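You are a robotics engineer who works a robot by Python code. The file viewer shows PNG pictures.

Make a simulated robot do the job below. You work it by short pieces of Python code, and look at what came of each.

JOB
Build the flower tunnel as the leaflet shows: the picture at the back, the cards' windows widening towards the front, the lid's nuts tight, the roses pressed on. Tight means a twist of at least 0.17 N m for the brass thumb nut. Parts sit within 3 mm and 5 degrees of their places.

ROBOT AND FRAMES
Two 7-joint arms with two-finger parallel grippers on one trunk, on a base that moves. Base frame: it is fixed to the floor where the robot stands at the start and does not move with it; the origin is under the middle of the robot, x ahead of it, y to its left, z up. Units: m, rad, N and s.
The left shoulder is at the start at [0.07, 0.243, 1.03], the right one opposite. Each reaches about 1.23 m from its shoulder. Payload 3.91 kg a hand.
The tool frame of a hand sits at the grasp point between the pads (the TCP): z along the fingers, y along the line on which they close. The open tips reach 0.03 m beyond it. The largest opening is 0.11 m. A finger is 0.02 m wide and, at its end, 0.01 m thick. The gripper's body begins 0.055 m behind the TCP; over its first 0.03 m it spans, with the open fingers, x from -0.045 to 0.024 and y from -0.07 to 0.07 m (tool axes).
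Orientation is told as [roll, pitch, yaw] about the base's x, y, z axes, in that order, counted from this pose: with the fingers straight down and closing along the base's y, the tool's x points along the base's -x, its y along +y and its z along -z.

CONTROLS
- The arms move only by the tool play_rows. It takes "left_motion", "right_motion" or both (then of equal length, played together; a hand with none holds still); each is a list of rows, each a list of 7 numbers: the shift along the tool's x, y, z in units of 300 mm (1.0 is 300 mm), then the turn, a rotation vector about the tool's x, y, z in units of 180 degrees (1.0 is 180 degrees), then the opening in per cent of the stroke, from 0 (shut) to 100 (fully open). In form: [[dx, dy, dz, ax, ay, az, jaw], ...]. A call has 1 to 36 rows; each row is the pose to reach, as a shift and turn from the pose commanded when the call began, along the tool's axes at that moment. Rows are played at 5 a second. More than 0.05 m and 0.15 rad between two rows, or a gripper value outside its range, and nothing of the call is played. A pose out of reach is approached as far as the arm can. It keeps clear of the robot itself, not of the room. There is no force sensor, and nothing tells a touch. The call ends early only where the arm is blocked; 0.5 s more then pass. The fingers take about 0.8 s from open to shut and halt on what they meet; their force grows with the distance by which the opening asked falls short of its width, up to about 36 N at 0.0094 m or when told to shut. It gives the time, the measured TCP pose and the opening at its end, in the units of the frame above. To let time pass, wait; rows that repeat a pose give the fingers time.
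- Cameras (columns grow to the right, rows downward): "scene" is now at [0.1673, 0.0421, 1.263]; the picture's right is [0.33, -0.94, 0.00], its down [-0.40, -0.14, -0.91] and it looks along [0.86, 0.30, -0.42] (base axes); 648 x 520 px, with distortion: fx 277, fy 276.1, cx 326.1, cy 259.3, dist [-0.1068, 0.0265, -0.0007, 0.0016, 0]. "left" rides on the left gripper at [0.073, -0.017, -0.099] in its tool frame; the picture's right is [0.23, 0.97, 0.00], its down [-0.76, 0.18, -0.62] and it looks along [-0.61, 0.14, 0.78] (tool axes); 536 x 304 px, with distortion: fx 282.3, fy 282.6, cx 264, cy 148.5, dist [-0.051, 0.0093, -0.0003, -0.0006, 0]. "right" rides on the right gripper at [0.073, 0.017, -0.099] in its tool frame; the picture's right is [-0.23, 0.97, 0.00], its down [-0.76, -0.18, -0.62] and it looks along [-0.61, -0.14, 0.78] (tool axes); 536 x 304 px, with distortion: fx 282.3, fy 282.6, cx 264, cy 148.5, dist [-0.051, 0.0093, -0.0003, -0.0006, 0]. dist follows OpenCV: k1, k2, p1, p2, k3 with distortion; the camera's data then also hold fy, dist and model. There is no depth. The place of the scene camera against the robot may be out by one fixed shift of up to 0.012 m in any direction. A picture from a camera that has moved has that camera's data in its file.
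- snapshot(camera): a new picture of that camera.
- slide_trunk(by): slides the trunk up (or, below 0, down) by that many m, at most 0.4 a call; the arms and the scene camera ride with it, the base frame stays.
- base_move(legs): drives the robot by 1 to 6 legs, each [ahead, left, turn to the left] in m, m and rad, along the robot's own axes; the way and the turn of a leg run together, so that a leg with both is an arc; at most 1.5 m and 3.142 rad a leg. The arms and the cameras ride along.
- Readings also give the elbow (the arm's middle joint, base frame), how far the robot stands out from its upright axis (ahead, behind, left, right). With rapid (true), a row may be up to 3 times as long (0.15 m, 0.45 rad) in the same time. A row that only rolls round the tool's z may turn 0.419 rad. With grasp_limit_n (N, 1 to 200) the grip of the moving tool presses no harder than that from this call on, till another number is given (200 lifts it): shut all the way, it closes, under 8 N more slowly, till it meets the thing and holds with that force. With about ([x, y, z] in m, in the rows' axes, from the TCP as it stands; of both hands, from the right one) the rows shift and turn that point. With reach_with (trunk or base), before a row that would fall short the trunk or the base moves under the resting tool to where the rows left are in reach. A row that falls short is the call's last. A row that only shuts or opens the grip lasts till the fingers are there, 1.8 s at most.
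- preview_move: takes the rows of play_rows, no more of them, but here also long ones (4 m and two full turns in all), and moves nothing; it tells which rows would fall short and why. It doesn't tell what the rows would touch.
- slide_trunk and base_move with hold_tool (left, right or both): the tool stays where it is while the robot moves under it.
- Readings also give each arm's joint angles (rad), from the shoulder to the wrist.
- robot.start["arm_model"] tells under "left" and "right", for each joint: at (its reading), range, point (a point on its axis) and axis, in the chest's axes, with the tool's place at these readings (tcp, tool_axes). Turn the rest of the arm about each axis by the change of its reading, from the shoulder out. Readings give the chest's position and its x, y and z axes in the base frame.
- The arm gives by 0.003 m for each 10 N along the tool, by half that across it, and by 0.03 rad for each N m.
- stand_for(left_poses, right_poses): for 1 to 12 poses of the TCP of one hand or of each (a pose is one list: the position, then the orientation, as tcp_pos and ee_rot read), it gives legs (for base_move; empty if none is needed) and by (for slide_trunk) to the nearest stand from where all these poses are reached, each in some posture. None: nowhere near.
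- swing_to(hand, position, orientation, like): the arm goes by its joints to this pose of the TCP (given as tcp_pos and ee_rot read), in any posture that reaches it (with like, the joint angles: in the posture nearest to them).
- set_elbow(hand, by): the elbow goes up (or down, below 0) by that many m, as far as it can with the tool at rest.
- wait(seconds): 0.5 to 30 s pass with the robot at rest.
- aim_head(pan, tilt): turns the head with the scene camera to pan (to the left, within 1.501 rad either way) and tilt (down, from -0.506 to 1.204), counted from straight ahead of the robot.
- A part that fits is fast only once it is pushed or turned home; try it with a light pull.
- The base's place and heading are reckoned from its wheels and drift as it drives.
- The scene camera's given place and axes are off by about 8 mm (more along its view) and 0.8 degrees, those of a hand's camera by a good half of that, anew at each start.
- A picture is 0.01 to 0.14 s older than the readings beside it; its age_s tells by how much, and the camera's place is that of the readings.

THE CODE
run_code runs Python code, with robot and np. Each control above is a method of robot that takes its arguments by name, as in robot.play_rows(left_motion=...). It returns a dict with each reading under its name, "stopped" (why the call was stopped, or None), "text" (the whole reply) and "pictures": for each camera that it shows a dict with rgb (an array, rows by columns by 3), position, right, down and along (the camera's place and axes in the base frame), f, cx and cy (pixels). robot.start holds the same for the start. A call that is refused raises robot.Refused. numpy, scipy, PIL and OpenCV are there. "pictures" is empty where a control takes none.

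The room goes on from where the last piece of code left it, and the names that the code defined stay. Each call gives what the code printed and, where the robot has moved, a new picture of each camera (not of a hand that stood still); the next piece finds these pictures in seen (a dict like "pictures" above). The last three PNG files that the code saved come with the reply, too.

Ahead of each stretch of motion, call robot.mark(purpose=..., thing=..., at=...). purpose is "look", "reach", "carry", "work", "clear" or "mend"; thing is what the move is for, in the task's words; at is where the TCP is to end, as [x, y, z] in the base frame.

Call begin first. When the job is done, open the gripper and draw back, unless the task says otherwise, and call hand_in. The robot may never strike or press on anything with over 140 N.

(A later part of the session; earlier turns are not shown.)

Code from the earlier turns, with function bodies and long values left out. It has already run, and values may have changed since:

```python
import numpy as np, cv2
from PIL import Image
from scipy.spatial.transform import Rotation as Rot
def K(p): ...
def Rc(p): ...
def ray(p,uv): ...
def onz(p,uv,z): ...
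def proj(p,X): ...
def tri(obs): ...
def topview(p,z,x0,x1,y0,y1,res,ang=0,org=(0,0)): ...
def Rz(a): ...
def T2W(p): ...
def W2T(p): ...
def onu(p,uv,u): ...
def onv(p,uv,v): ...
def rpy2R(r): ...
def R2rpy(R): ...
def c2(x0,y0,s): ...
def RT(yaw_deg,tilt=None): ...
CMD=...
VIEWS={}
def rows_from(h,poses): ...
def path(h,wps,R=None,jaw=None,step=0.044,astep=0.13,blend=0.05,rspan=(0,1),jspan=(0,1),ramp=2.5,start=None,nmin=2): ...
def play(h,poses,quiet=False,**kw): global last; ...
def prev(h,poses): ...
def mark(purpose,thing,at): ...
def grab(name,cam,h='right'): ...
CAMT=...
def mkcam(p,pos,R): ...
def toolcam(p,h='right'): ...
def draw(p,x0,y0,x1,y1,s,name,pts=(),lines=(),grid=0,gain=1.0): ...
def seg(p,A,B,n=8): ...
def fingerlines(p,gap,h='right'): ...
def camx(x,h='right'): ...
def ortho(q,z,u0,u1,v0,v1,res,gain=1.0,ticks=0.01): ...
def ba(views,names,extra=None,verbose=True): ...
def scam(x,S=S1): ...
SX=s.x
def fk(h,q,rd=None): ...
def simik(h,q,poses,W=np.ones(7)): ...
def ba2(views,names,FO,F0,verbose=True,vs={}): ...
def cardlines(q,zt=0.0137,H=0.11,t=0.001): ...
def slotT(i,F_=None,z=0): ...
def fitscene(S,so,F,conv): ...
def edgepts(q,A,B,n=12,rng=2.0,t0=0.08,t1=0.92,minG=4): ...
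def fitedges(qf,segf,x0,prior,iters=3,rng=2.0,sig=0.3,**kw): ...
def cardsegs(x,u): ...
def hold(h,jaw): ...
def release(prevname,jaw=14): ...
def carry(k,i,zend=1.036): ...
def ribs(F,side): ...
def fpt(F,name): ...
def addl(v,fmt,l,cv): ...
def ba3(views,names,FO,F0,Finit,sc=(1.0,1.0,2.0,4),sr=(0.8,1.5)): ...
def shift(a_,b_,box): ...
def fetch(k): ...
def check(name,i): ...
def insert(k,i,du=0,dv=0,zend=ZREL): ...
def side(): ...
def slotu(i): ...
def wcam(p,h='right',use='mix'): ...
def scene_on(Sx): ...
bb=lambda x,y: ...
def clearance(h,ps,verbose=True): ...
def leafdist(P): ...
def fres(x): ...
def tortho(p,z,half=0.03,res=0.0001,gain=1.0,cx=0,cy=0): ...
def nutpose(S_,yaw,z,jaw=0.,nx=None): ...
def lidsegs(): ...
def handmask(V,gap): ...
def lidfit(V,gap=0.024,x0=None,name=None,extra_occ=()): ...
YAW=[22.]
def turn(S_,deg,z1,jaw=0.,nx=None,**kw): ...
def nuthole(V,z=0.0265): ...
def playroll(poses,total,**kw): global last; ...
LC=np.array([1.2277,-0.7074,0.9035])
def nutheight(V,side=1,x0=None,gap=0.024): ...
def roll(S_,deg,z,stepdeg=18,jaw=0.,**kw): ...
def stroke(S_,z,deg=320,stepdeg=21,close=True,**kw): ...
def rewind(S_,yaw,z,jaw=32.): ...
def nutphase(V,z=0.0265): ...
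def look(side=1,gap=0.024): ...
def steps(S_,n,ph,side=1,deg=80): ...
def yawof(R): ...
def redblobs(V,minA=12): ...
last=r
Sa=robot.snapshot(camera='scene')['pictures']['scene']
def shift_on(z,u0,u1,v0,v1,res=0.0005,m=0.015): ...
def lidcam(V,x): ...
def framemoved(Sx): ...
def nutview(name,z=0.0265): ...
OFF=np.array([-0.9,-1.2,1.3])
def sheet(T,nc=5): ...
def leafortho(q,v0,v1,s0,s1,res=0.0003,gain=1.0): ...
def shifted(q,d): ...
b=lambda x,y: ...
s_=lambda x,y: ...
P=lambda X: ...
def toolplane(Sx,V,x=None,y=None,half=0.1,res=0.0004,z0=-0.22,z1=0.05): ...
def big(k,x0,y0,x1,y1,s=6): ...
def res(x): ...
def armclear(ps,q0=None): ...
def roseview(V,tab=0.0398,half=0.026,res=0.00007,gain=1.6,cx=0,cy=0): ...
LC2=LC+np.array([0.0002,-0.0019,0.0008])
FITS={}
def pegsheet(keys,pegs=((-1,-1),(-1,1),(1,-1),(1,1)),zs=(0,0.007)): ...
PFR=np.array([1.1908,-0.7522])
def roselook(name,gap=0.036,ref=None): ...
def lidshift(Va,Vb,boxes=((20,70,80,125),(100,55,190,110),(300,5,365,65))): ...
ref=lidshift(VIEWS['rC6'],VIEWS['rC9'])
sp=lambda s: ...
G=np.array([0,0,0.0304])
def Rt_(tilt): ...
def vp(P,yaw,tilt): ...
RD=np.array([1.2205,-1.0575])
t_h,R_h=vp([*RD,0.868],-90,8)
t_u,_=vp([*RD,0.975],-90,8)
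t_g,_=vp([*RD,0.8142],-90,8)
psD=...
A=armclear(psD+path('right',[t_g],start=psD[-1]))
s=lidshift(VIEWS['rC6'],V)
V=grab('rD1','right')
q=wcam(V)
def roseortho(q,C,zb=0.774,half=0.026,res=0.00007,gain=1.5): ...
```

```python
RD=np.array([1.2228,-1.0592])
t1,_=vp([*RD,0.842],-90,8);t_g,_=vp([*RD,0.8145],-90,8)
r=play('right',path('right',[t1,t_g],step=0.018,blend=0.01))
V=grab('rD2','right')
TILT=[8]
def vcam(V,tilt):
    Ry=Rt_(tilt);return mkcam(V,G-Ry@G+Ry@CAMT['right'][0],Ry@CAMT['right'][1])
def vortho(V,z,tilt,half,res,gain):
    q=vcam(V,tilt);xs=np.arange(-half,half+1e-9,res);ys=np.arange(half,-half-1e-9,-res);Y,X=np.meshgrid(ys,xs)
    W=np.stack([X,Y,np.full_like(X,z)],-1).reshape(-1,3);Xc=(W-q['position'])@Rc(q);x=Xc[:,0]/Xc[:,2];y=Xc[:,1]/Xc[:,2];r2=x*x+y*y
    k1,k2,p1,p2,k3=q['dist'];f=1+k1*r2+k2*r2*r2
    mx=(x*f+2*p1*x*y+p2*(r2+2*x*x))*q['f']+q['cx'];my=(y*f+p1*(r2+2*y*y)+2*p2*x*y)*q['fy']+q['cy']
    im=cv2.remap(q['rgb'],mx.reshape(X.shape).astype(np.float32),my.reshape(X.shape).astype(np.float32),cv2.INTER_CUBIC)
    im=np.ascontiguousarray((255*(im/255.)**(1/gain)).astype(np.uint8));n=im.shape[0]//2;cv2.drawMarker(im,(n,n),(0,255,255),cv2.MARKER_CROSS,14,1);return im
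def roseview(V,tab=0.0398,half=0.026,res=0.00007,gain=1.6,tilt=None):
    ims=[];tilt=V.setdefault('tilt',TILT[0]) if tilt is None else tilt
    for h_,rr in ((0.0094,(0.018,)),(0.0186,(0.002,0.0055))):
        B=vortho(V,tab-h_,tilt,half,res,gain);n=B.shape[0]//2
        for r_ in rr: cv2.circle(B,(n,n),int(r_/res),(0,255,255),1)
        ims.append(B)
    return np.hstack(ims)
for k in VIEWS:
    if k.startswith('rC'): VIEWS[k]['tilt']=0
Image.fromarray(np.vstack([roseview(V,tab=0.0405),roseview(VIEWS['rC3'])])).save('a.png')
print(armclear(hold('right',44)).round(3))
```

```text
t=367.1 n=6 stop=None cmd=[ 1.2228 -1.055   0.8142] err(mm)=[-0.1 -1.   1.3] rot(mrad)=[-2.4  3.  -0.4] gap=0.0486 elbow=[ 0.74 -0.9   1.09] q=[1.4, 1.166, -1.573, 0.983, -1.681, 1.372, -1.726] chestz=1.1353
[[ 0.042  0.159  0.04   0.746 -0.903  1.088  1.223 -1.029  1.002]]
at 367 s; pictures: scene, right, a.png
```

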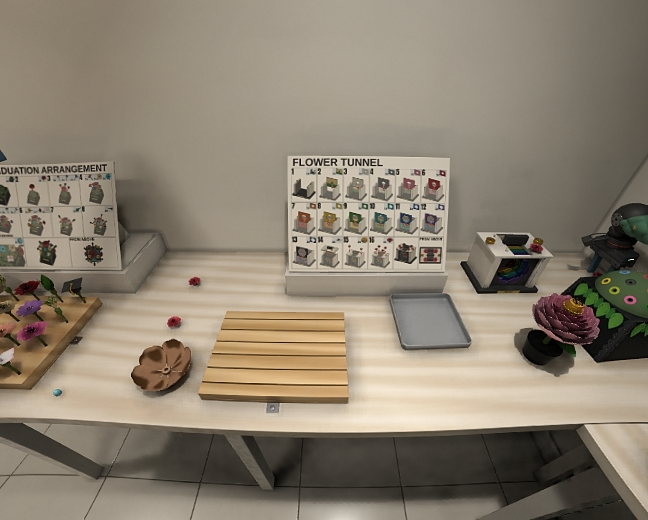

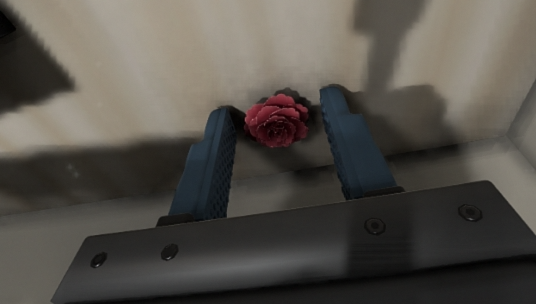

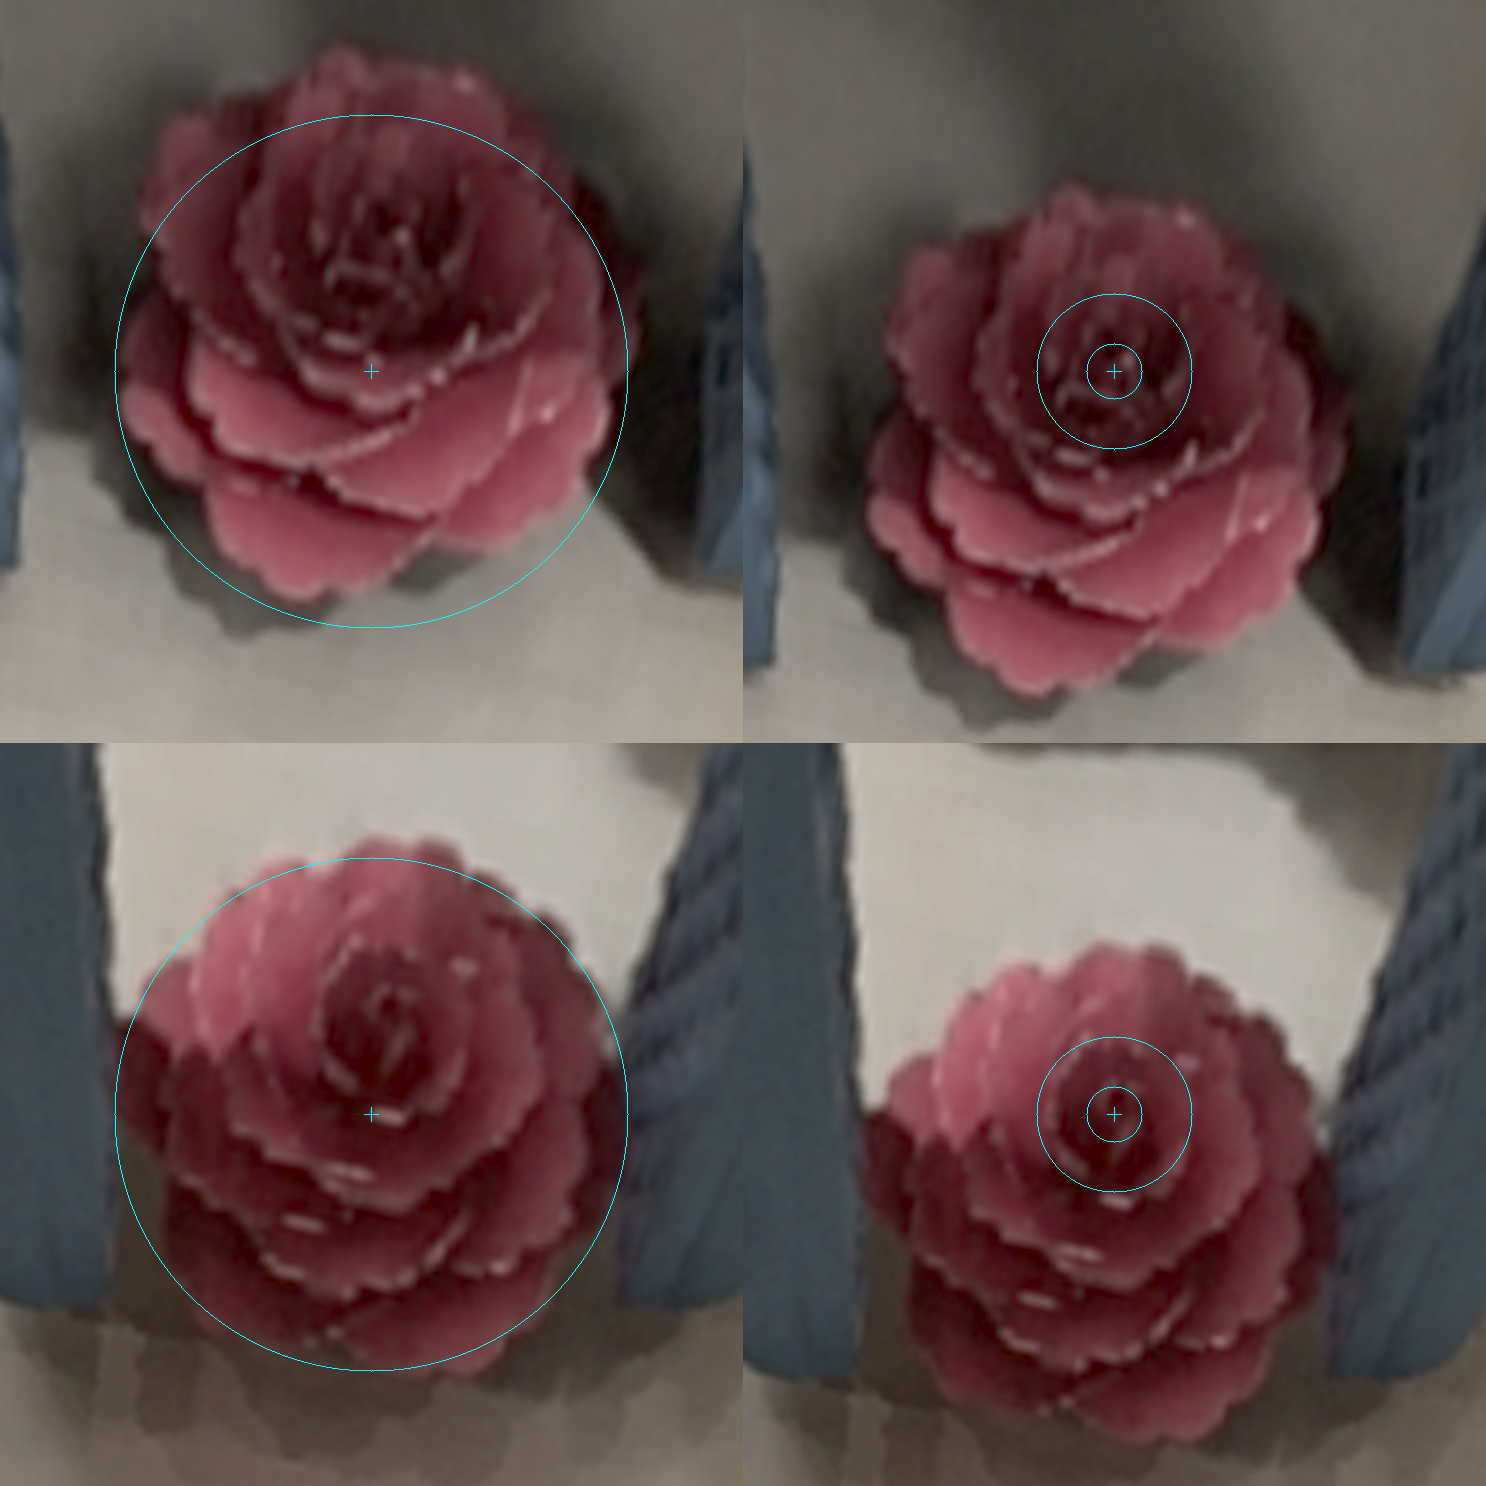

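```python
t_g,R_g=vp([RD[0],RD[1]-0.0004,0.8142],-90,8)
r=play('right',[(T2W(t_g),R_g,44.),(T2W(t_g),R_g,0.)],grasp_limit_n=16)
V=grab('rD3','right')
Image.fromarray(np.vstack([roseview(V,tab=0.0402),roseview(VIEWS['rD2'],tab=0.0405)])).save('a.png')
PBR=LC2[:2]+np.array([0.037,-0.043])
t_u,_=vp([RD[0],RD[1],0.99],-90,8);t_a,_=vp([*PBR,0.992],-8,8);t_h,R_h=vp([*PBR,0.985],-8,8)
psD2=path('right',[t_u+np.array([0,0.012,0]),t_a,t_h],R=R_h,blend=[0.08,0.006],rspan=(0.3,0.97),step=0.04)
print(np.array([[*W2T(p[0])] for p in psD2]).round(3));A=armclear(psD2);print(A[:,:3].min(0));m=clearance('right',psD2)
```

```text
t=368.7 n=2 stop=None cmd=[ 1.2228 -1.0554  0.8139] err(mm)=[-0.3 -1.7 -0. ] rot(mrad)=[0.6 2.  2.7] gap=0.034 elbow=[ 0.74 -0.9   1.09] q=[1.4, 1.164, -1.571, 0.976, -1.677, 1.372, -1.731] chestz=1.1353
[[ 1.223 -1.055  0.819]
 [ 1.223 -1.054  0.835]
 [ 1.223 -1.052  0.862]
 [ 1.223 -1.05   0.889]
 [ 1.223 -1.048  0.916]
 [ 1.223 -1.042  0.942]
 [ 1.225 -1.029  0.965]
 [ 1.227 -1.008  0.981]
 [ 1.231 -0.982  0.989]
 [ 1.234 -0.955  0.99 ]
 [ 1.238 -0.929  0.99 ]
 [ 1.241 -0.902  0.991]
 [ 1.245 -0.875  0.991]
 [ 1.248 -0.849  0.991]
 [ 1.252 -0.822  0.991]
 [ 1.255 -0.795  0.991]
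 [ 1.259 -0.768  0.992]
 [ 1.261 -0.753  0.99 ]
 [ 1.261 -0.752  0.985]]
[0.0456 0.1567 0.0404]
min clear: forearm-leaflet, hand-leaflet, elbow-wall, hand-backwall, lowest forearm [0.224 0.171 0.108 0.046 0.967] q end [ 1.59  1.13 -1.52  1.5  -1.64  1.52 -2.62] q2min 1.13 q7 -2.62 -1.7
at 369 s; pictures: scene, right, a.png
```

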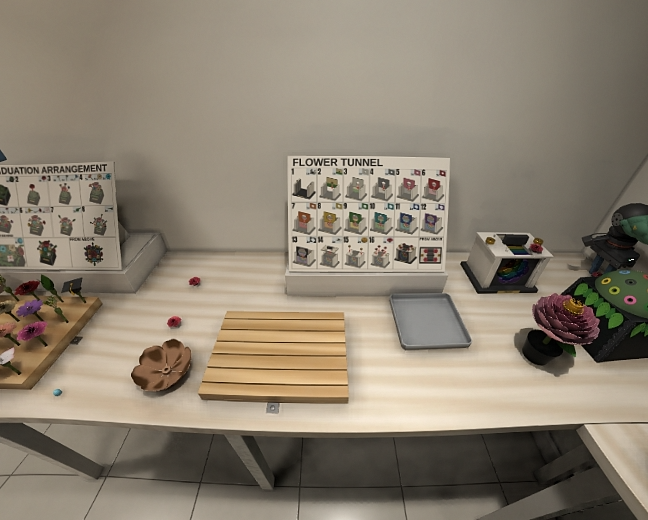

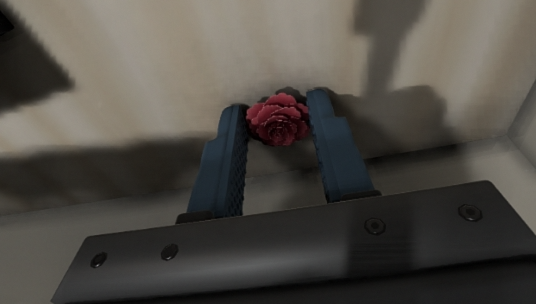

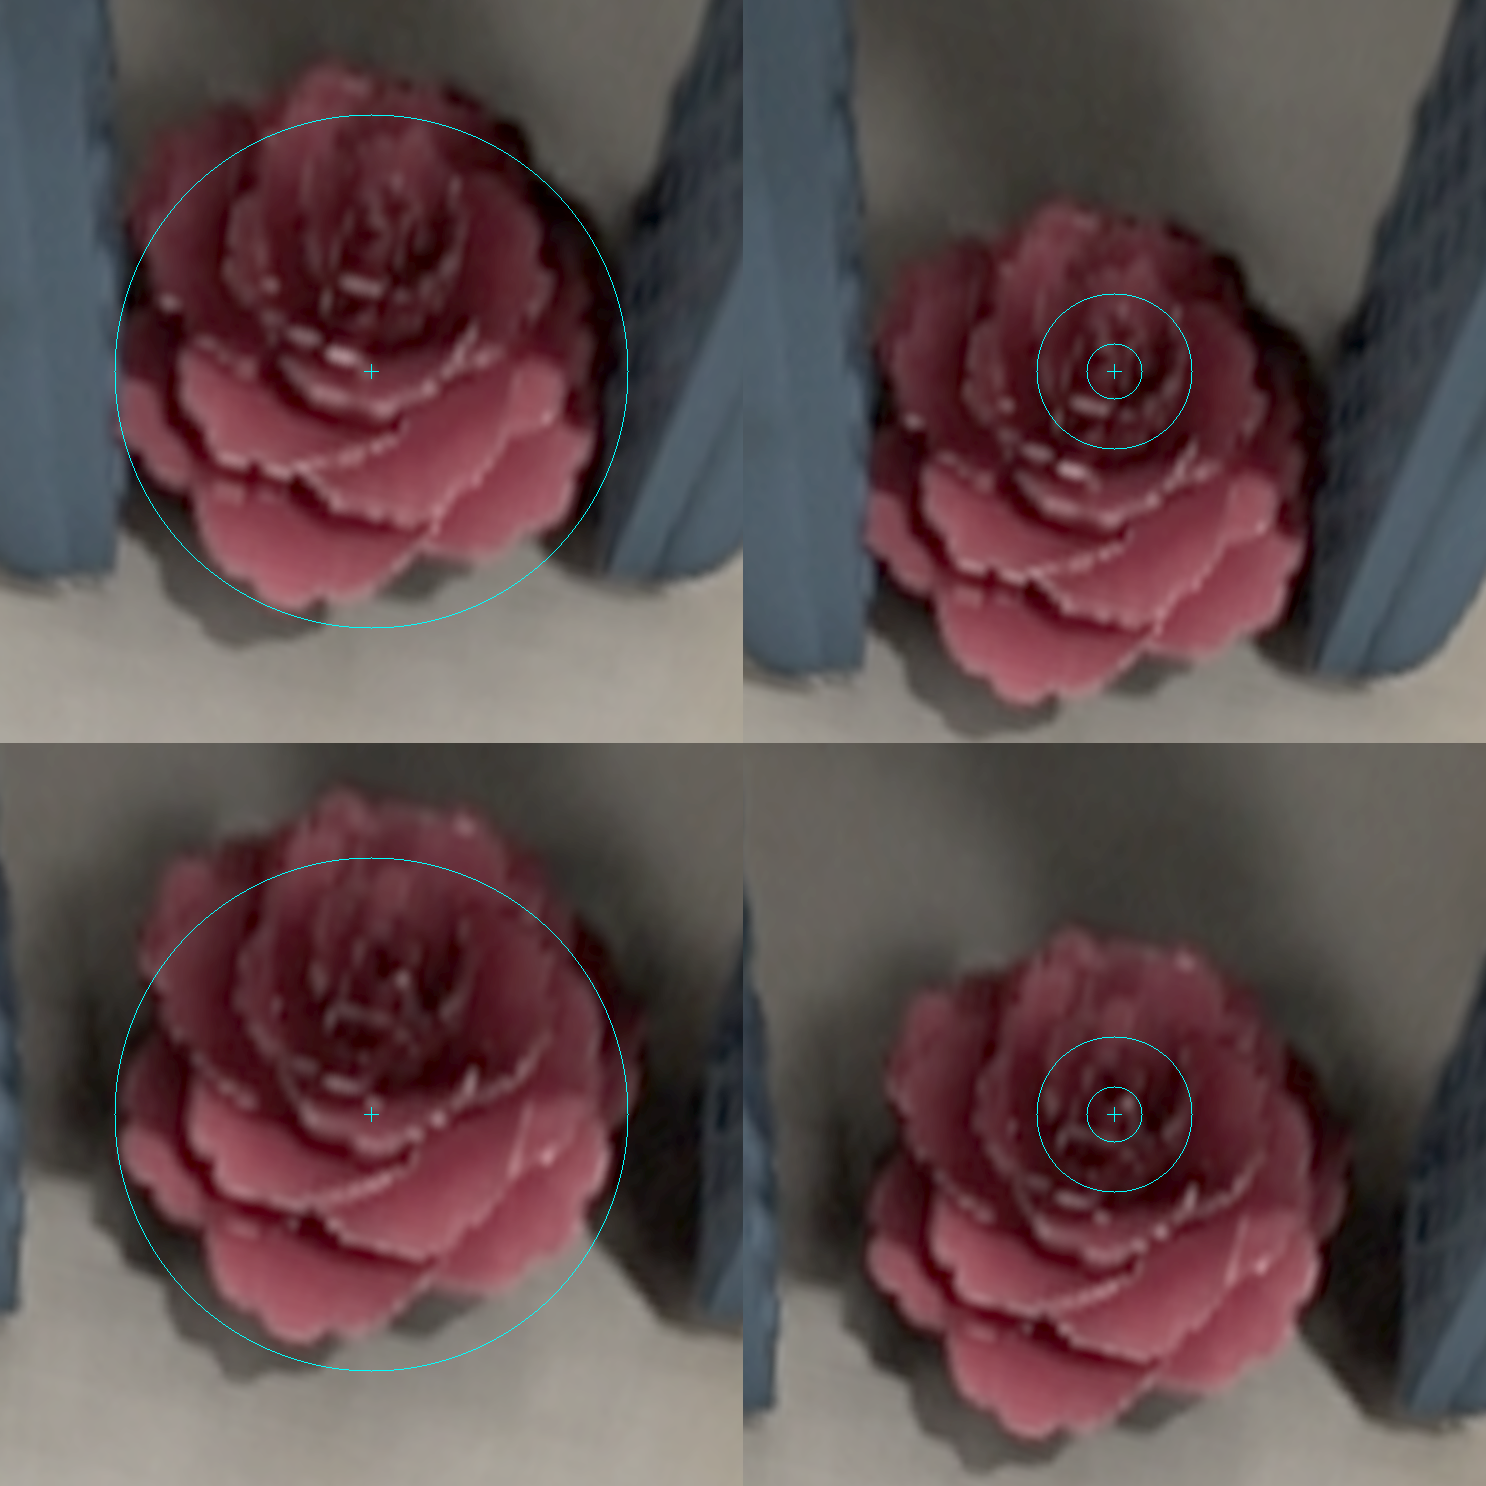

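```python
mark('carry','second rose',vp([*PBR,0.945],-8,8)[0])
r=play('right',psD2);YAW[0]=-8
V=grab('rD4','right')
Image.fromarray(roseview(V,tab=0.0402)).save('b.png')
def rosebox(a_,b_): return [[a_*0.037+dx,b_*0.043+dy,z] for dx,dy in ((.02,0),(-.02,0),(0,.02),(0,-.02),(.015,.015),(.015,-.015),(-.015,.015),(-.015,-.015)) for z in (0.0,0.02)]
OCC=[rosebox(-1,-1)]
def aim(name,a_,b_,axis=(0,0),tab=0.0398):
    """where the held rose's foot is against the peg (mm, table axes), from this view"""
    V=VIEWS[name];o=lidfit(V,gap=0.036,x0=[0.3,-2.1,0.8,0,0,-4],name='a.png',extra_occ=OCC);FITS[name]=o;x=o['x']
    q=wcam(V);Rt=Rc(q)@CAMT['right'][1].T;t=q['position']-Rt@CAMT['right'][0];Ry=Rt_(V.get('tilt',TILT[0]));Rv=Rt@Ry.T
    foot=W2T(t+Rt@G+Rv@np.array([axis[0]*1e-3,axis[1]*1e-3,tab-G[2]]))
    peg=LC+x[:3]*1e-3+Rot.from_rotvec(x[3:]*1e-3).as_matrix()@np.array([a_*0.037,b_*0.043,0])
    print('lid',x.round(1),'n',o['n'],'foot-peg mm',((foot-peg)*1e3).round(1));return (foot-peg)*1e3
print('first rose:');aim('rC4',-1,-1,(0.3,0.7));aim('rC8',-1,-1,(0.3,0.7))
d=aim('rD4',1,-1,(0.0,0.6),0.0402)
Image.fromarray(pegsheet([('rD4',0.036)],pegs=((1,-1),(1,1)))).save('c.png')
```

```text
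t=373.3 n=19 stop=None cmd=[ 1.2607 -0.7517  0.9847] err(mm)=[-0.3 -1.4  1.9] rot(mrad)=[-1.7  1.9 -3.4] gap=0.034 elbow=[ 0.75 -0.9   1.14] q=[1.585, 1.148, -1.501, 1.52, -1.642, 1.529, -2.621] chestz=1.1328
first rose:
lid [-0.4 -2.4  0.4 -2.2  1.1 -8.7] n 49 foot-peg mm [ 1.1 -0.7 43. ]
lid [ 0.8 -2.9  2.1 -2.8 -0.1 -4.9] n 51 foot-peg mm [-0.2  0.5  1.1]
lid [ 0.8 -2.1  0.7 -0.7 -0.3 -1. ] n 48 foot-peg mm [-0.2  0.6 40.8]
at 373 s; pictures: scene, right, b.png, a.png, c.png
```

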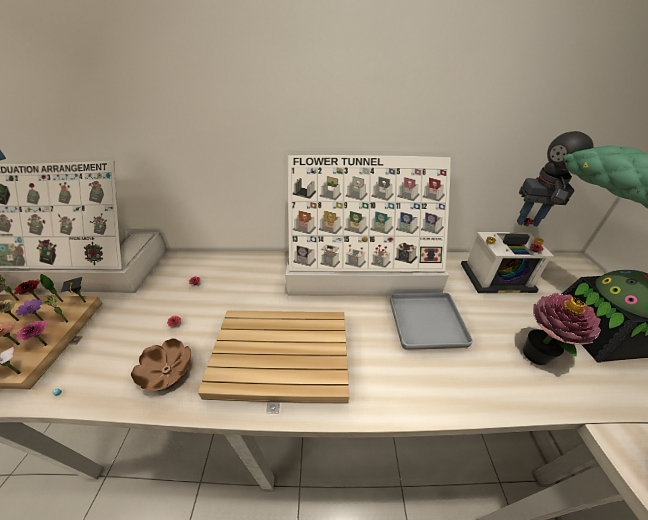

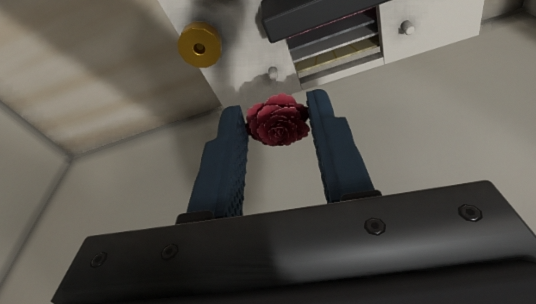

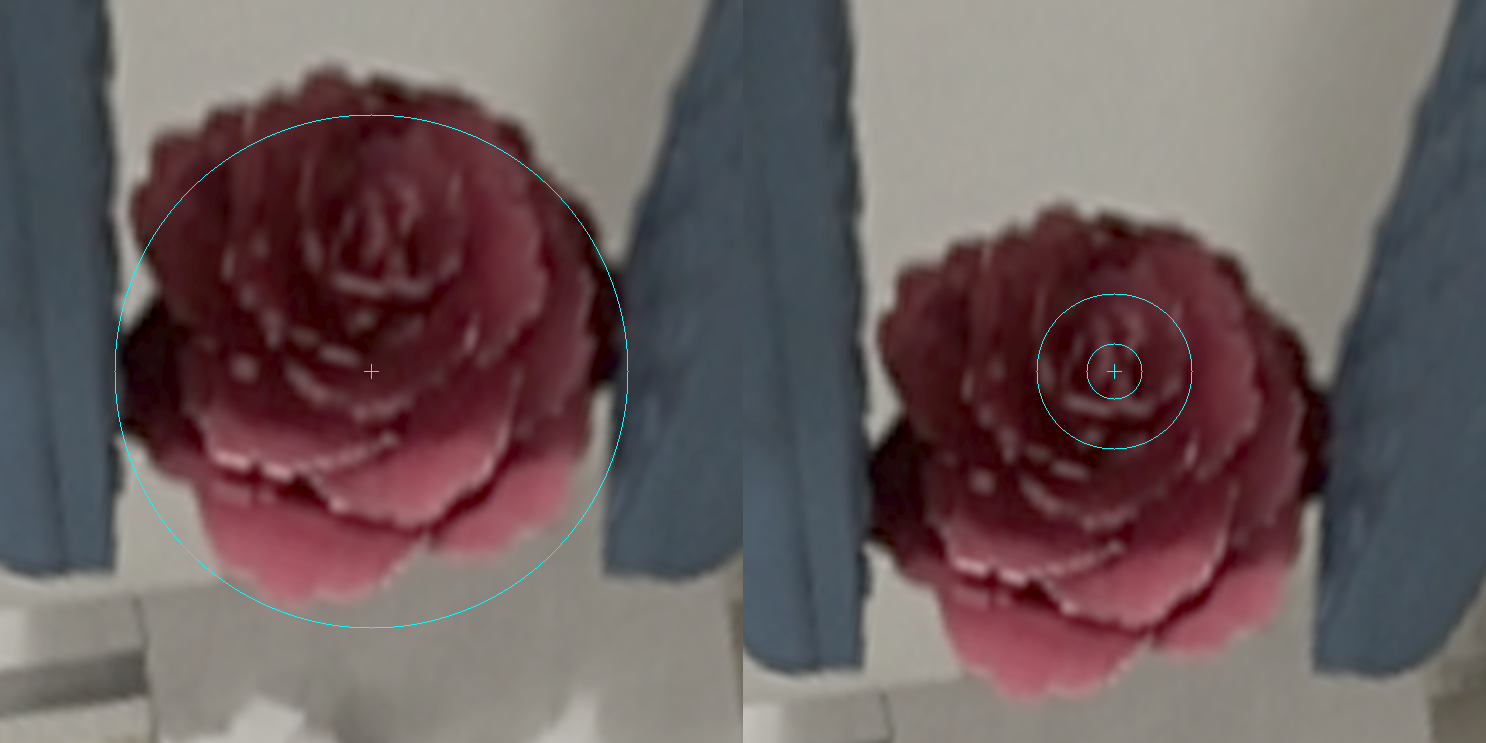

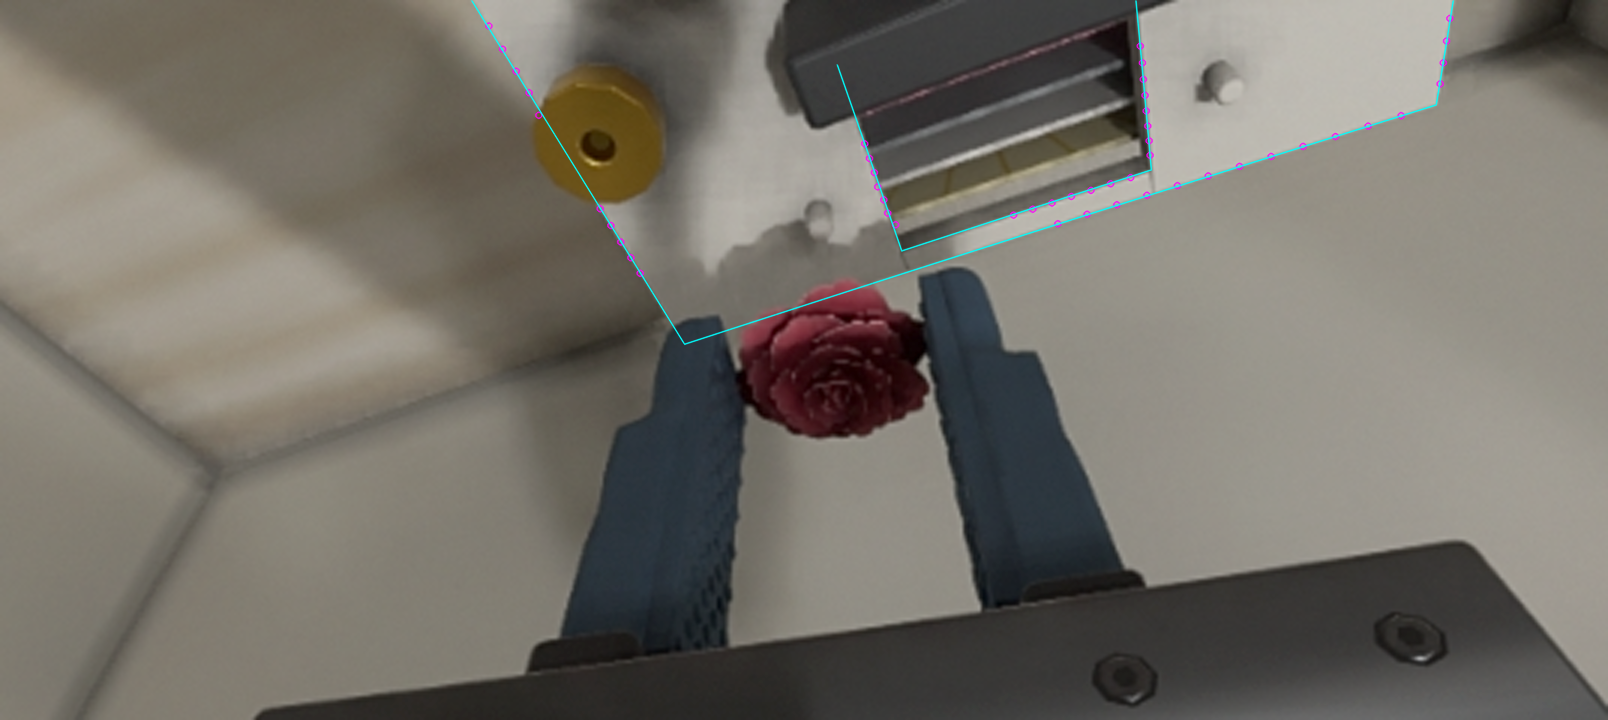

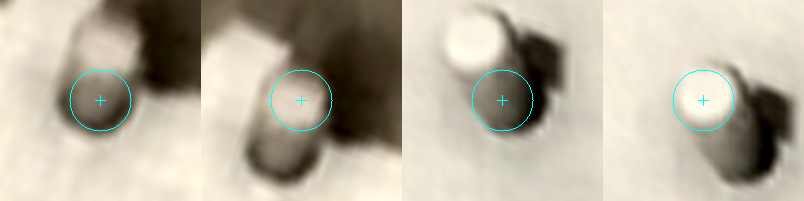

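```python
P=W2T(CMD['right'][0])[:2]+np.array([0.0003,-0.0004])
r=play('right',path('right',[(P[0],P[1],0.9478)],step=0.009))
def roselook(name,ref=None,peg=None,axis=(0,0),tab=0.0398):
    V=grab(name,'right');Sx=robot.snapshot(camera='scene')['pictures']['scene'];V['scene']=Sx;V['tilt']=TILT[0]
    if np.abs(last['dp'][2]*1e3-OFF[2])>2.5:   # under load: start the fit from the measured height
        V['cmd'][0]=V['cmd'][0]+np.array([0,0,last['dp'][2]-OFF[2]*1e-3])
    d=aim(name,*peg,axis,tab)
    print('  err',(last['dp']*1e3-OFF).round(1),'frame',framemoved(Sx))
    B=roseview(V,tab=tab)[:,:743]
    if ref is not None:
        B0=roseview(VIEWS[ref],tab=tab)[:,:743]
        f=lambda I:cv2.GaussianBlur(np.clip((I[...,0].astype(np.float32)-I[...,1])/(I.sum(2)+40.),0,0.1).astype(np.float32),(0,0),2)
        sc=cv2.matchTemplate(f(B),f(B0)[50:670,100:640],cv2.TM_CCOEFF_NORMED);_,mx,_,loc=cv2.minMaxLoc(sc);print('  rose shift in grip x,y mm',round((loc[1]-50)*0.07,2),round(-(loc[0]-100)*0.07,2),round(mx,3))
    C=draw(Sx,470,205,563,280,10,None,gain=1.2)[:743]
    Image.fromarray(np.hstack([B,C])).save('a.png');return V,d
kw=dict(peg=(1,-1),axis=(0,0.6),tab=0.0402)
V,d=roselook('rD5','rD4',**kw)
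```

```text
t=375.0 n=7 stop=None cmd=[ 1.261  -0.7521  0.9478] err(mm)=[-0.9 -0.6  1.3] rot(mrad)=[-2.3  5.  -1.6] gap=0.034 elbow=[ 0.75 -0.9   1.13] q=[1.566, 1.15, -1.543, 1.522, -1.646, 1.471, -2.62] chestz=1.1316
lid [ 0.7 -1.8  1.1 -0.4 -0.1  1.7] n 42 foot-peg mm [-0.4  0.3  3.3]
  err [0.  0.6 0. ] frame (array([-0.25,  0.25]), 0.991)
  rose shift in grip x,y mm 0.21 0.0 0.982
at 375 s; pictures: scene, right, a.png
```

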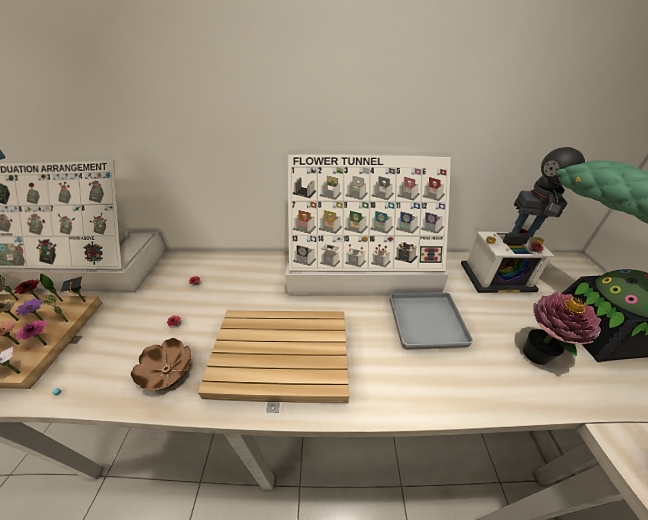

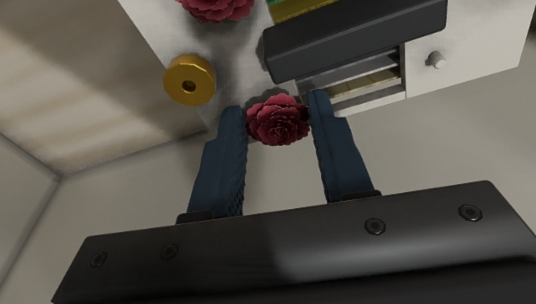

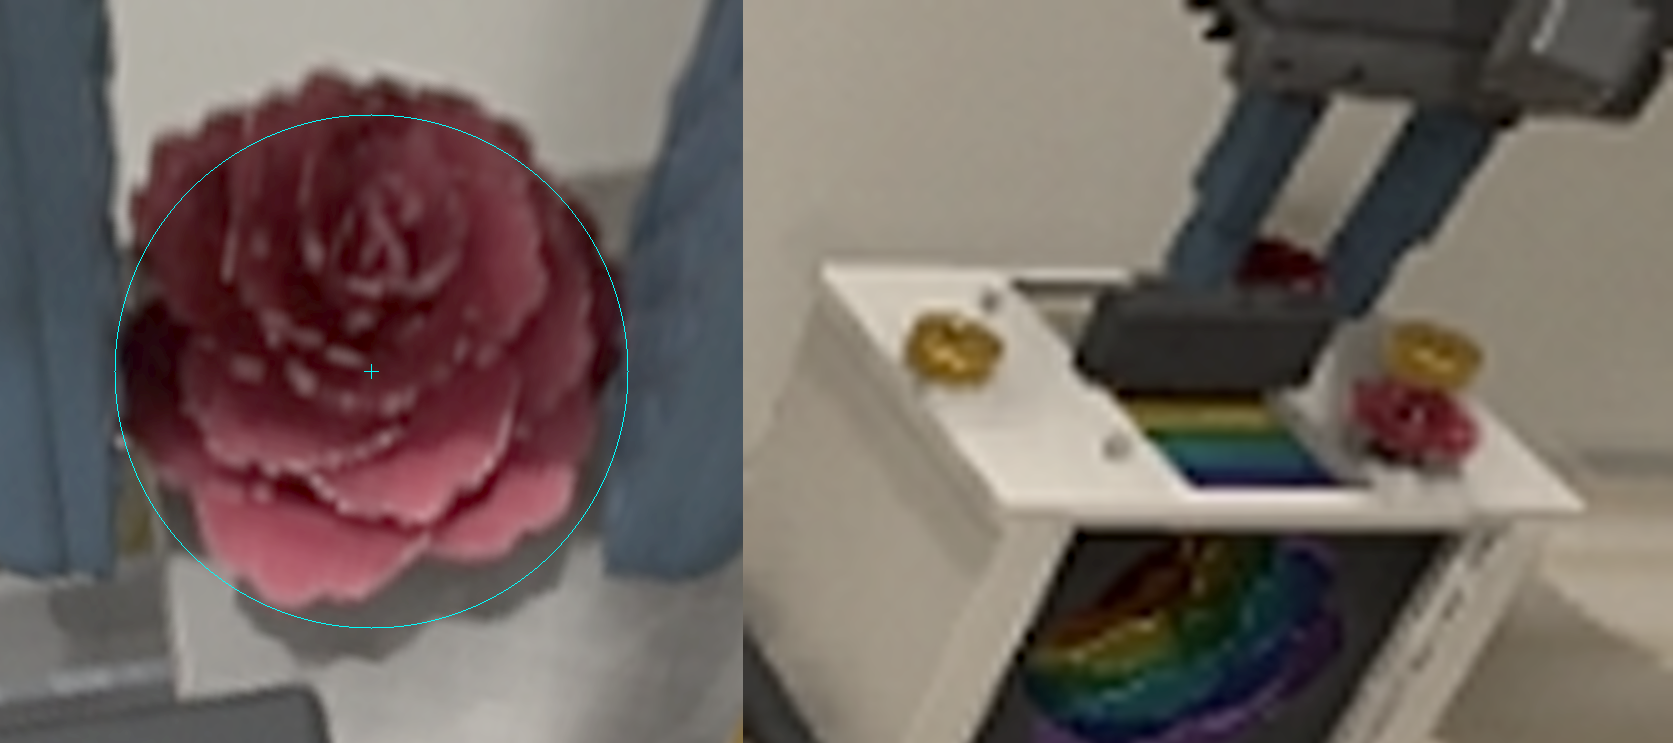

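```python
mark('work','second rose',(P[0],P[1],0.9375))
r=play('right',path('right',[(P[0],P[1],0.9372)],step=0.003,ramp=1),grasp_limit_n=30)
V,d=roselook('rD6','rD5',**kw)
```

```text
t=376.2 n=5 stop=None cmd=[ 1.261  -0.7521  0.9372] err(mm)=[-0.6 -0.7  9.9] rot(mrad)=[ -5.5 -10.7  -3.8] gap=0.0337 elbow=[ 0.75 -0.9   1.13] q=[1.559, 1.154, -1.541, 1.527, -1.656, 1.456, -2.616] chestz=1.1305
lid [ 2.  -2.   0.9 -0.3 -0.2  0.8] n 42 foot-peg mm [-1.   0.3  1.5]
  err [0.3 0.5 8.6] frame (array([-0.25,  0.25]), 0.985)
  rose shift in grip x,y mm 0.0 0.0 0.997
at 376 s; pictures: scene, a.png
```

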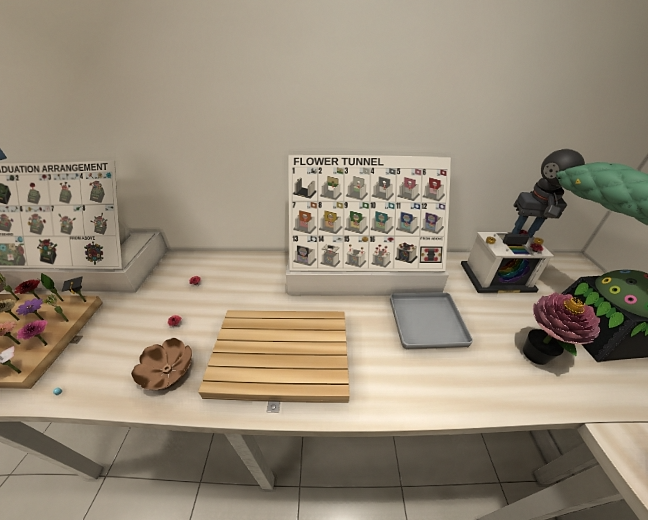

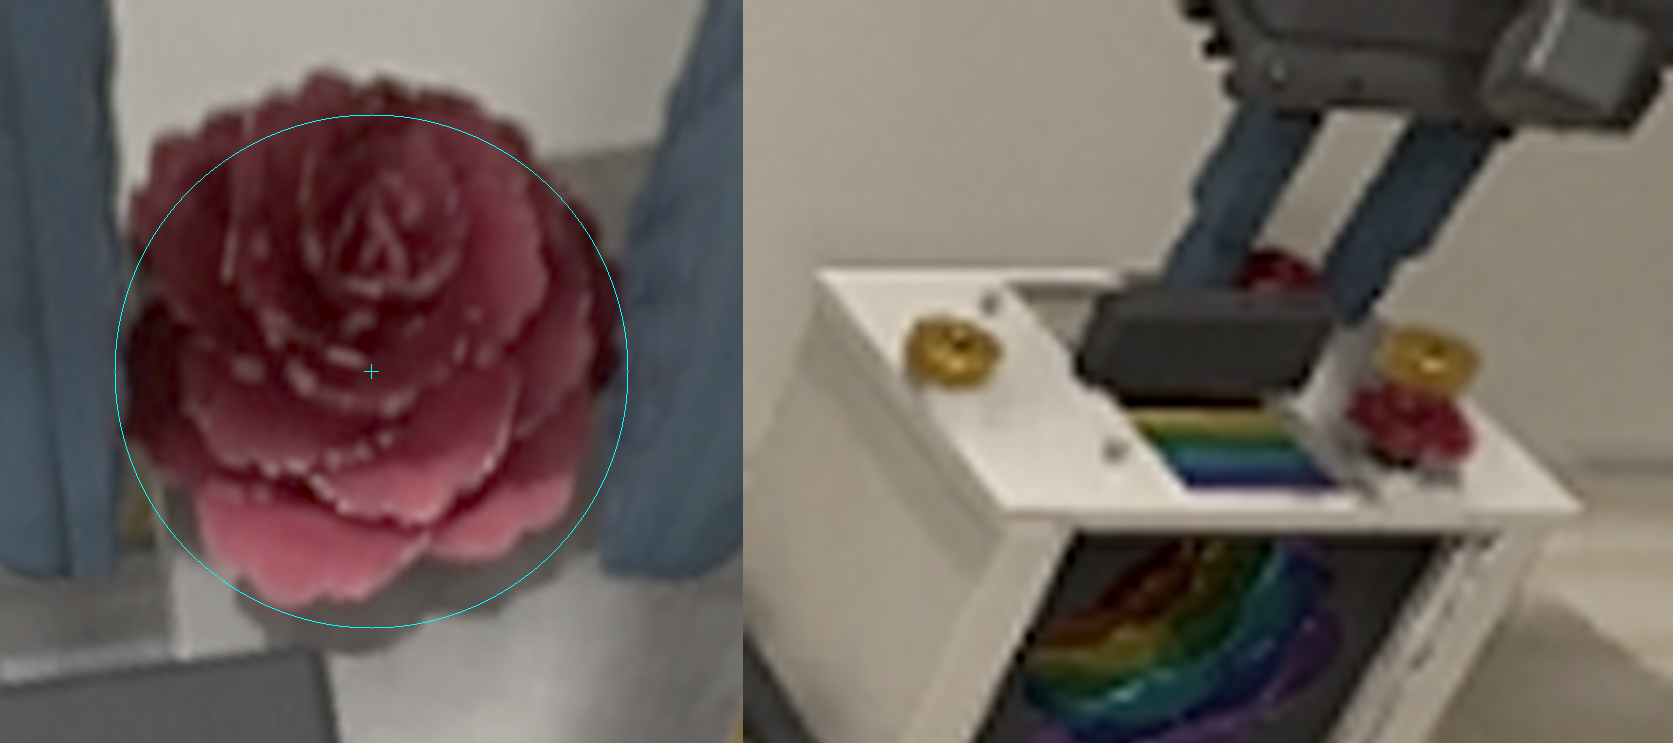

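```python
r=play('right',path('right',[(P[0],P[1],0.9471)],step=0.004,ramp=1))
V,d=roselook('rD7','rD6',**kw)
# plan: on to the nearer left rose
RB=np.array([1.0415,0.2185]);RA=np.array([1.1975,0.222])
qs=scam(SX,Sa)
for nm,uv in (('A',c2(150,260,9)(403,183)),('B',c2(150,260,9)(212,543)),('nut',c2(150,260,9)(522,585))):
    print(nm,W2T(onz(qs,uv,0.789 if nm!='nut' else 0.786)))
```

```text
t=377.4 n=4 stop=None cmd=[ 1.261  -0.7521  0.9471] err(mm)=[-0.3 -0.8  0.1] rot(mrad)=[-3.8  1.2 -1.7] gap=0.0337 elbow=[ 0.75 -0.9   1.13] q=[1.56, 1.152, -1.538, 1.525, -1.651, 1.468, -2.618] chestz=1.1312
lid [ 1.8 -2.   1.5 -0.7 -0.1  2.5] n 41 foot-peg mm [-1.1  0.3  1.6]
  err [ 0.6  0.4 -1.2] frame (array([-0.25,  0.  ]), 0.992)
  rose shift in grip x,y mm 0.0 0.0 0.999
A [1.1975 0.223  0.789 ]
B [1.0419 0.2224 0.789 ]
nut [1.032  0.1265 0.786 ]
at 377 s; pictures: scene, a.png
```

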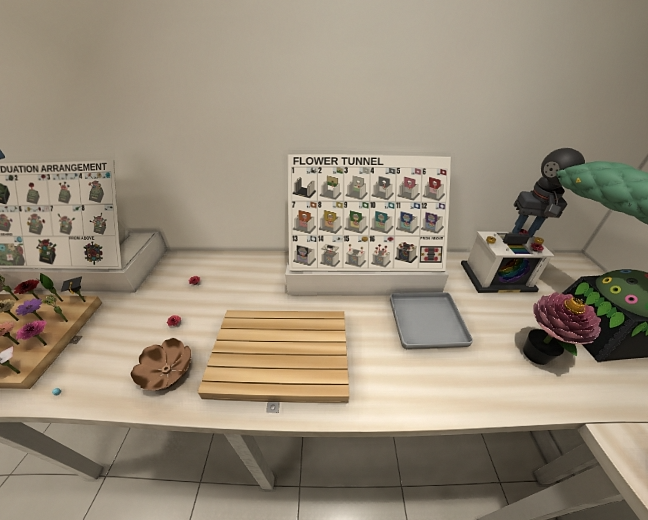

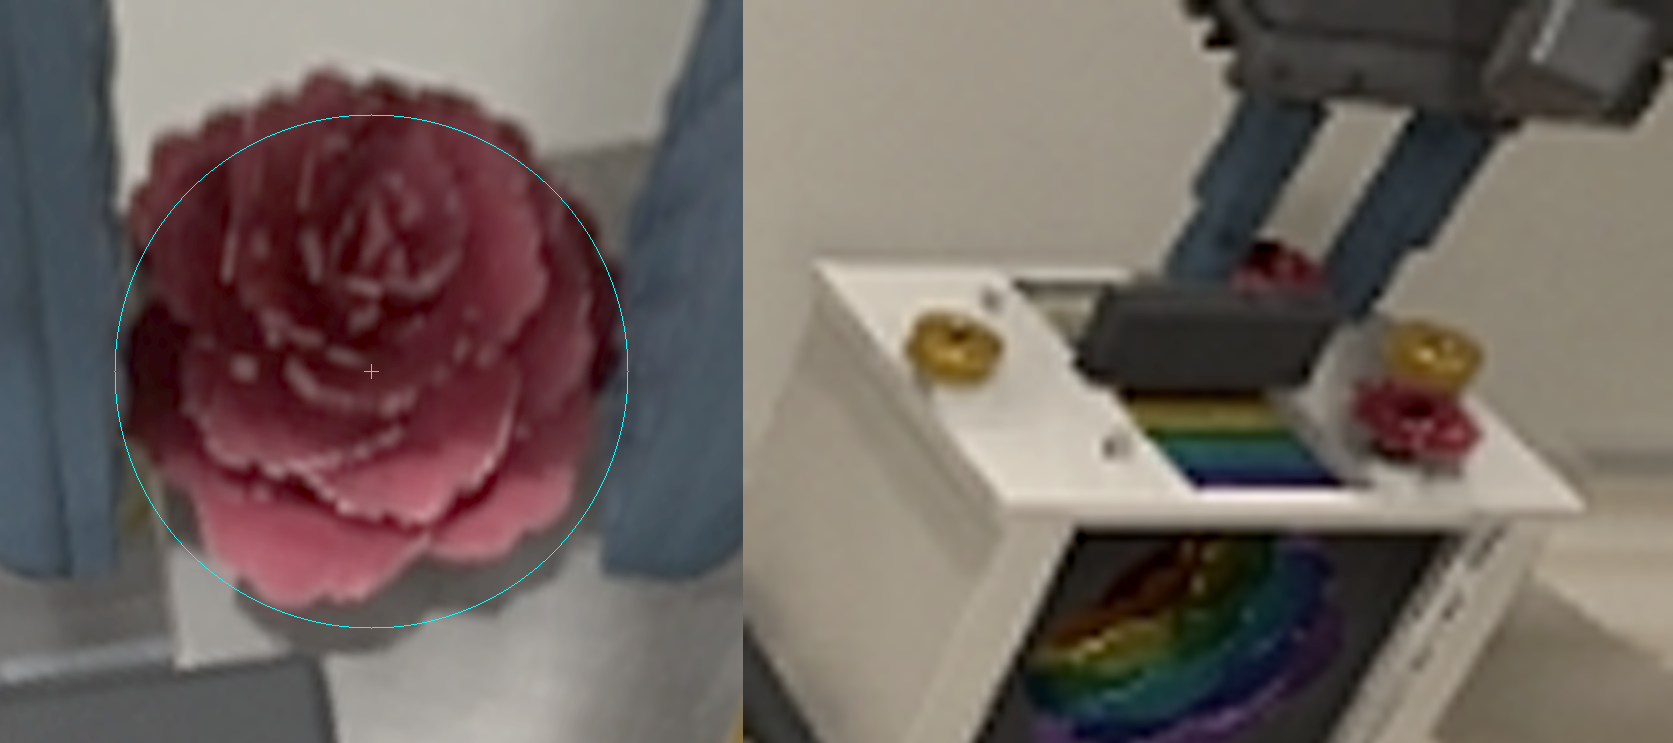

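```python
RA=np.array([1.1957,0.2243]);RB=np.array([1.0401,0.2237])
st=(CMD['right'][0],CMD['right'][1],44.)
ps=path('right',[(P[0]-0.003,P[1],1.005),(1.12,-0.54,1.015),(1.10,-0.08,0.97),(RA[0],RA[1],0.925),(RA[0],RA[1],0.868)],R=RT(-8),jaw=44,blend=[0.03,0.1,0.12,0.05],rspan=(0.05,0.6),start=st)
print(len(ps));print(np.array([W2T(p[0]) for p in ps[:5]]).round(3));m=clearance('right',ps)
assert m[:,:2].min()>0.04
mark('clear','second rose',(P[0],P[1],1.0))
r=play('right',hold('right',44),quiet=True)
V,d=roselook('rD8',None,**kw)
mark('reach','third rose',(RA[0],RA[1],0.8138))
r=play('right',ps);TILT[0]=0
V=grab('rA1','right');q=wcam(V)
Image.fromarray(roseortho(q,RA)).save('a.png')
```

```text
28
[[ 1.261 -0.752  0.956]
 [ 1.259 -0.752  0.982]
 [ 1.241 -0.726  1.006]
 [ 1.217 -0.689  1.008]
 [ 1.193 -0.653  1.01 ]]
min clear: forearm-leaflet, hand-leaflet, elbow-wall, hand-backwall, lowest forearm [0.129 0.073 0.121 0.06  1.006] q end [ 1.49 -0.29 -1.62  0.94 -1.62  1.51 -1.77] q2min -0.29 q7 -2.62 -1.55
lid [ 1.1 -1.7  0.9 -0.4 -0.1  1. ] n 42 foot-peg mm [-0.3  0.3  2.5]
  err [ 0.7  1.  -0.5] frame (array([-0.25,  0.25]), 0.991)
t=384.7 n=28 stop=None cmd=[1.1957 0.2243 0.868 ] err(mm)=[-0.3 -0.7  0.8] rot(mrad)=[ 1.4 -4.2 -1.2] gap=0.0486 elbow=[ 1.01 -0.25  1.1 ] q=[1.513, -0.25, -1.613, 1.018, -1.613, 1.506, -1.724] chestz=1.128
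at 385 s; pictures: scene, right, a.png
```

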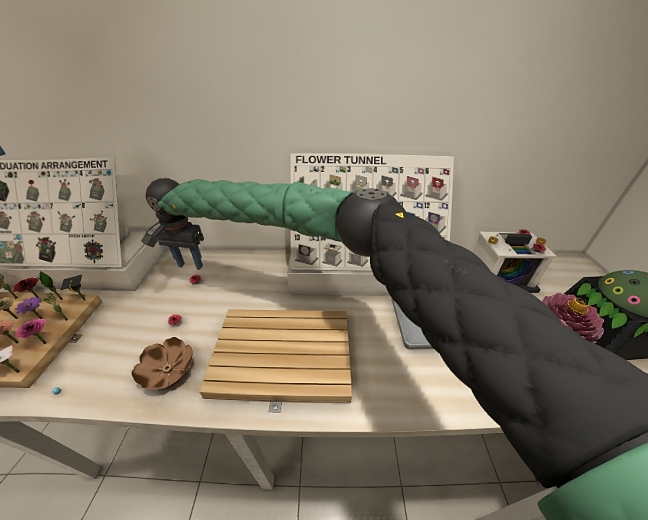

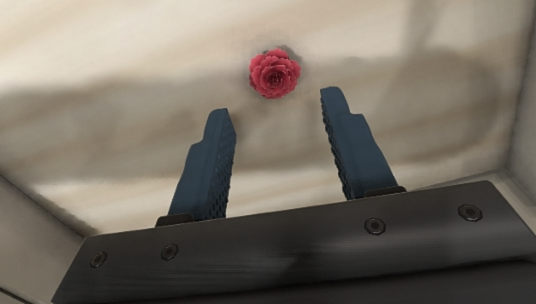

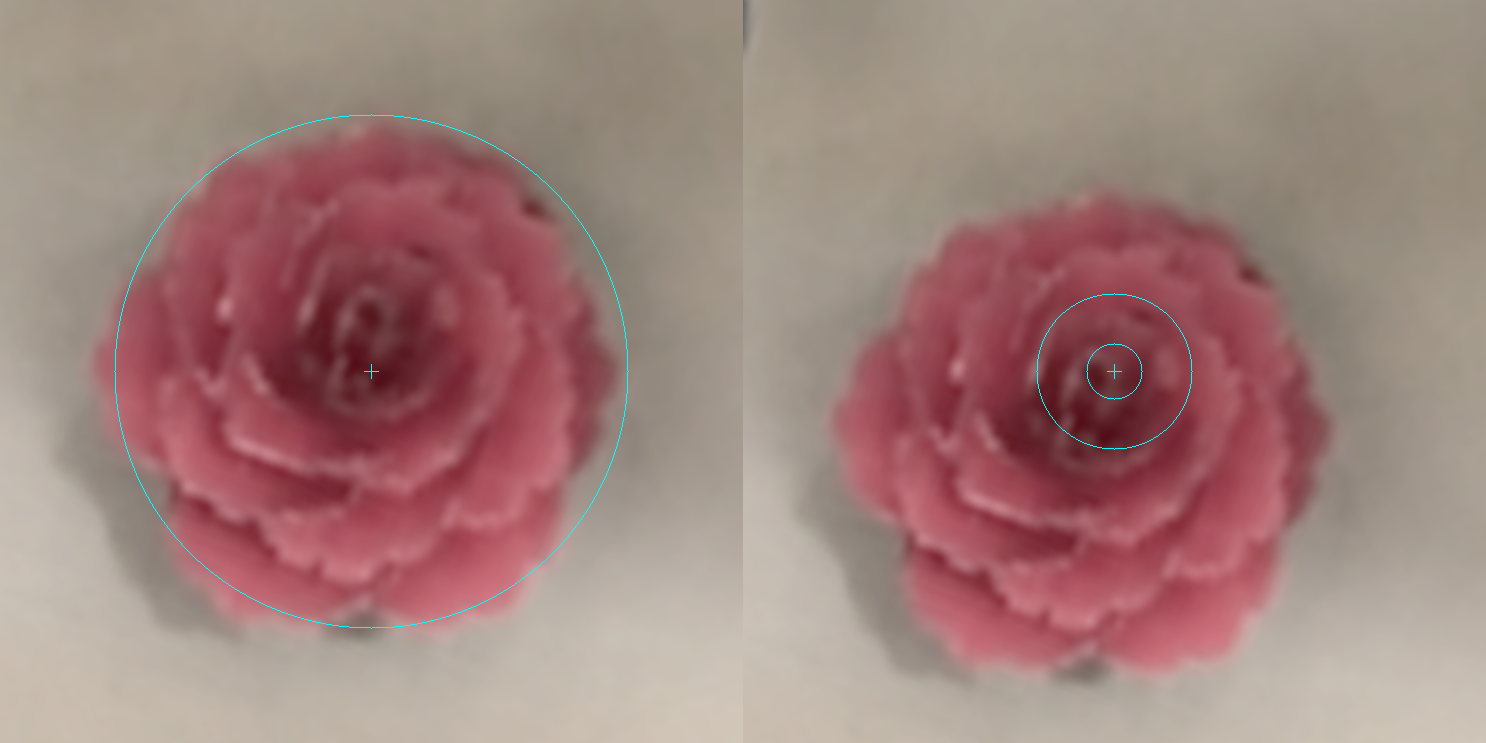

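```python
RA=np.array([1.1945,0.2252])
r=play('right',path('right',[(RA[0],RA[1],0.842),(RA[0],RA[1],0.8138)],step=0.018,blend=0.01))
V=grab('rA2','right')
Image.fromarray(np.vstack([roseview(V),roseview(VIEWS['rC3'])])).save('a.png')
```

```text
t=386.3 n=6 stop=None cmd=[1.1945 0.2252 0.8138] err(mm)=[-0.6 -1.8  1.5] rot(mrad)=[ 0.9 -1.1 -1.2] gap=0.0486 elbow=[ 1.   -0.25  1.07] q=[1.459, -0.257, -1.653, 0.997, -1.641, 1.457, -1.731] chestz=1.128
at 386 s; pictures: scene, right, a.png
```

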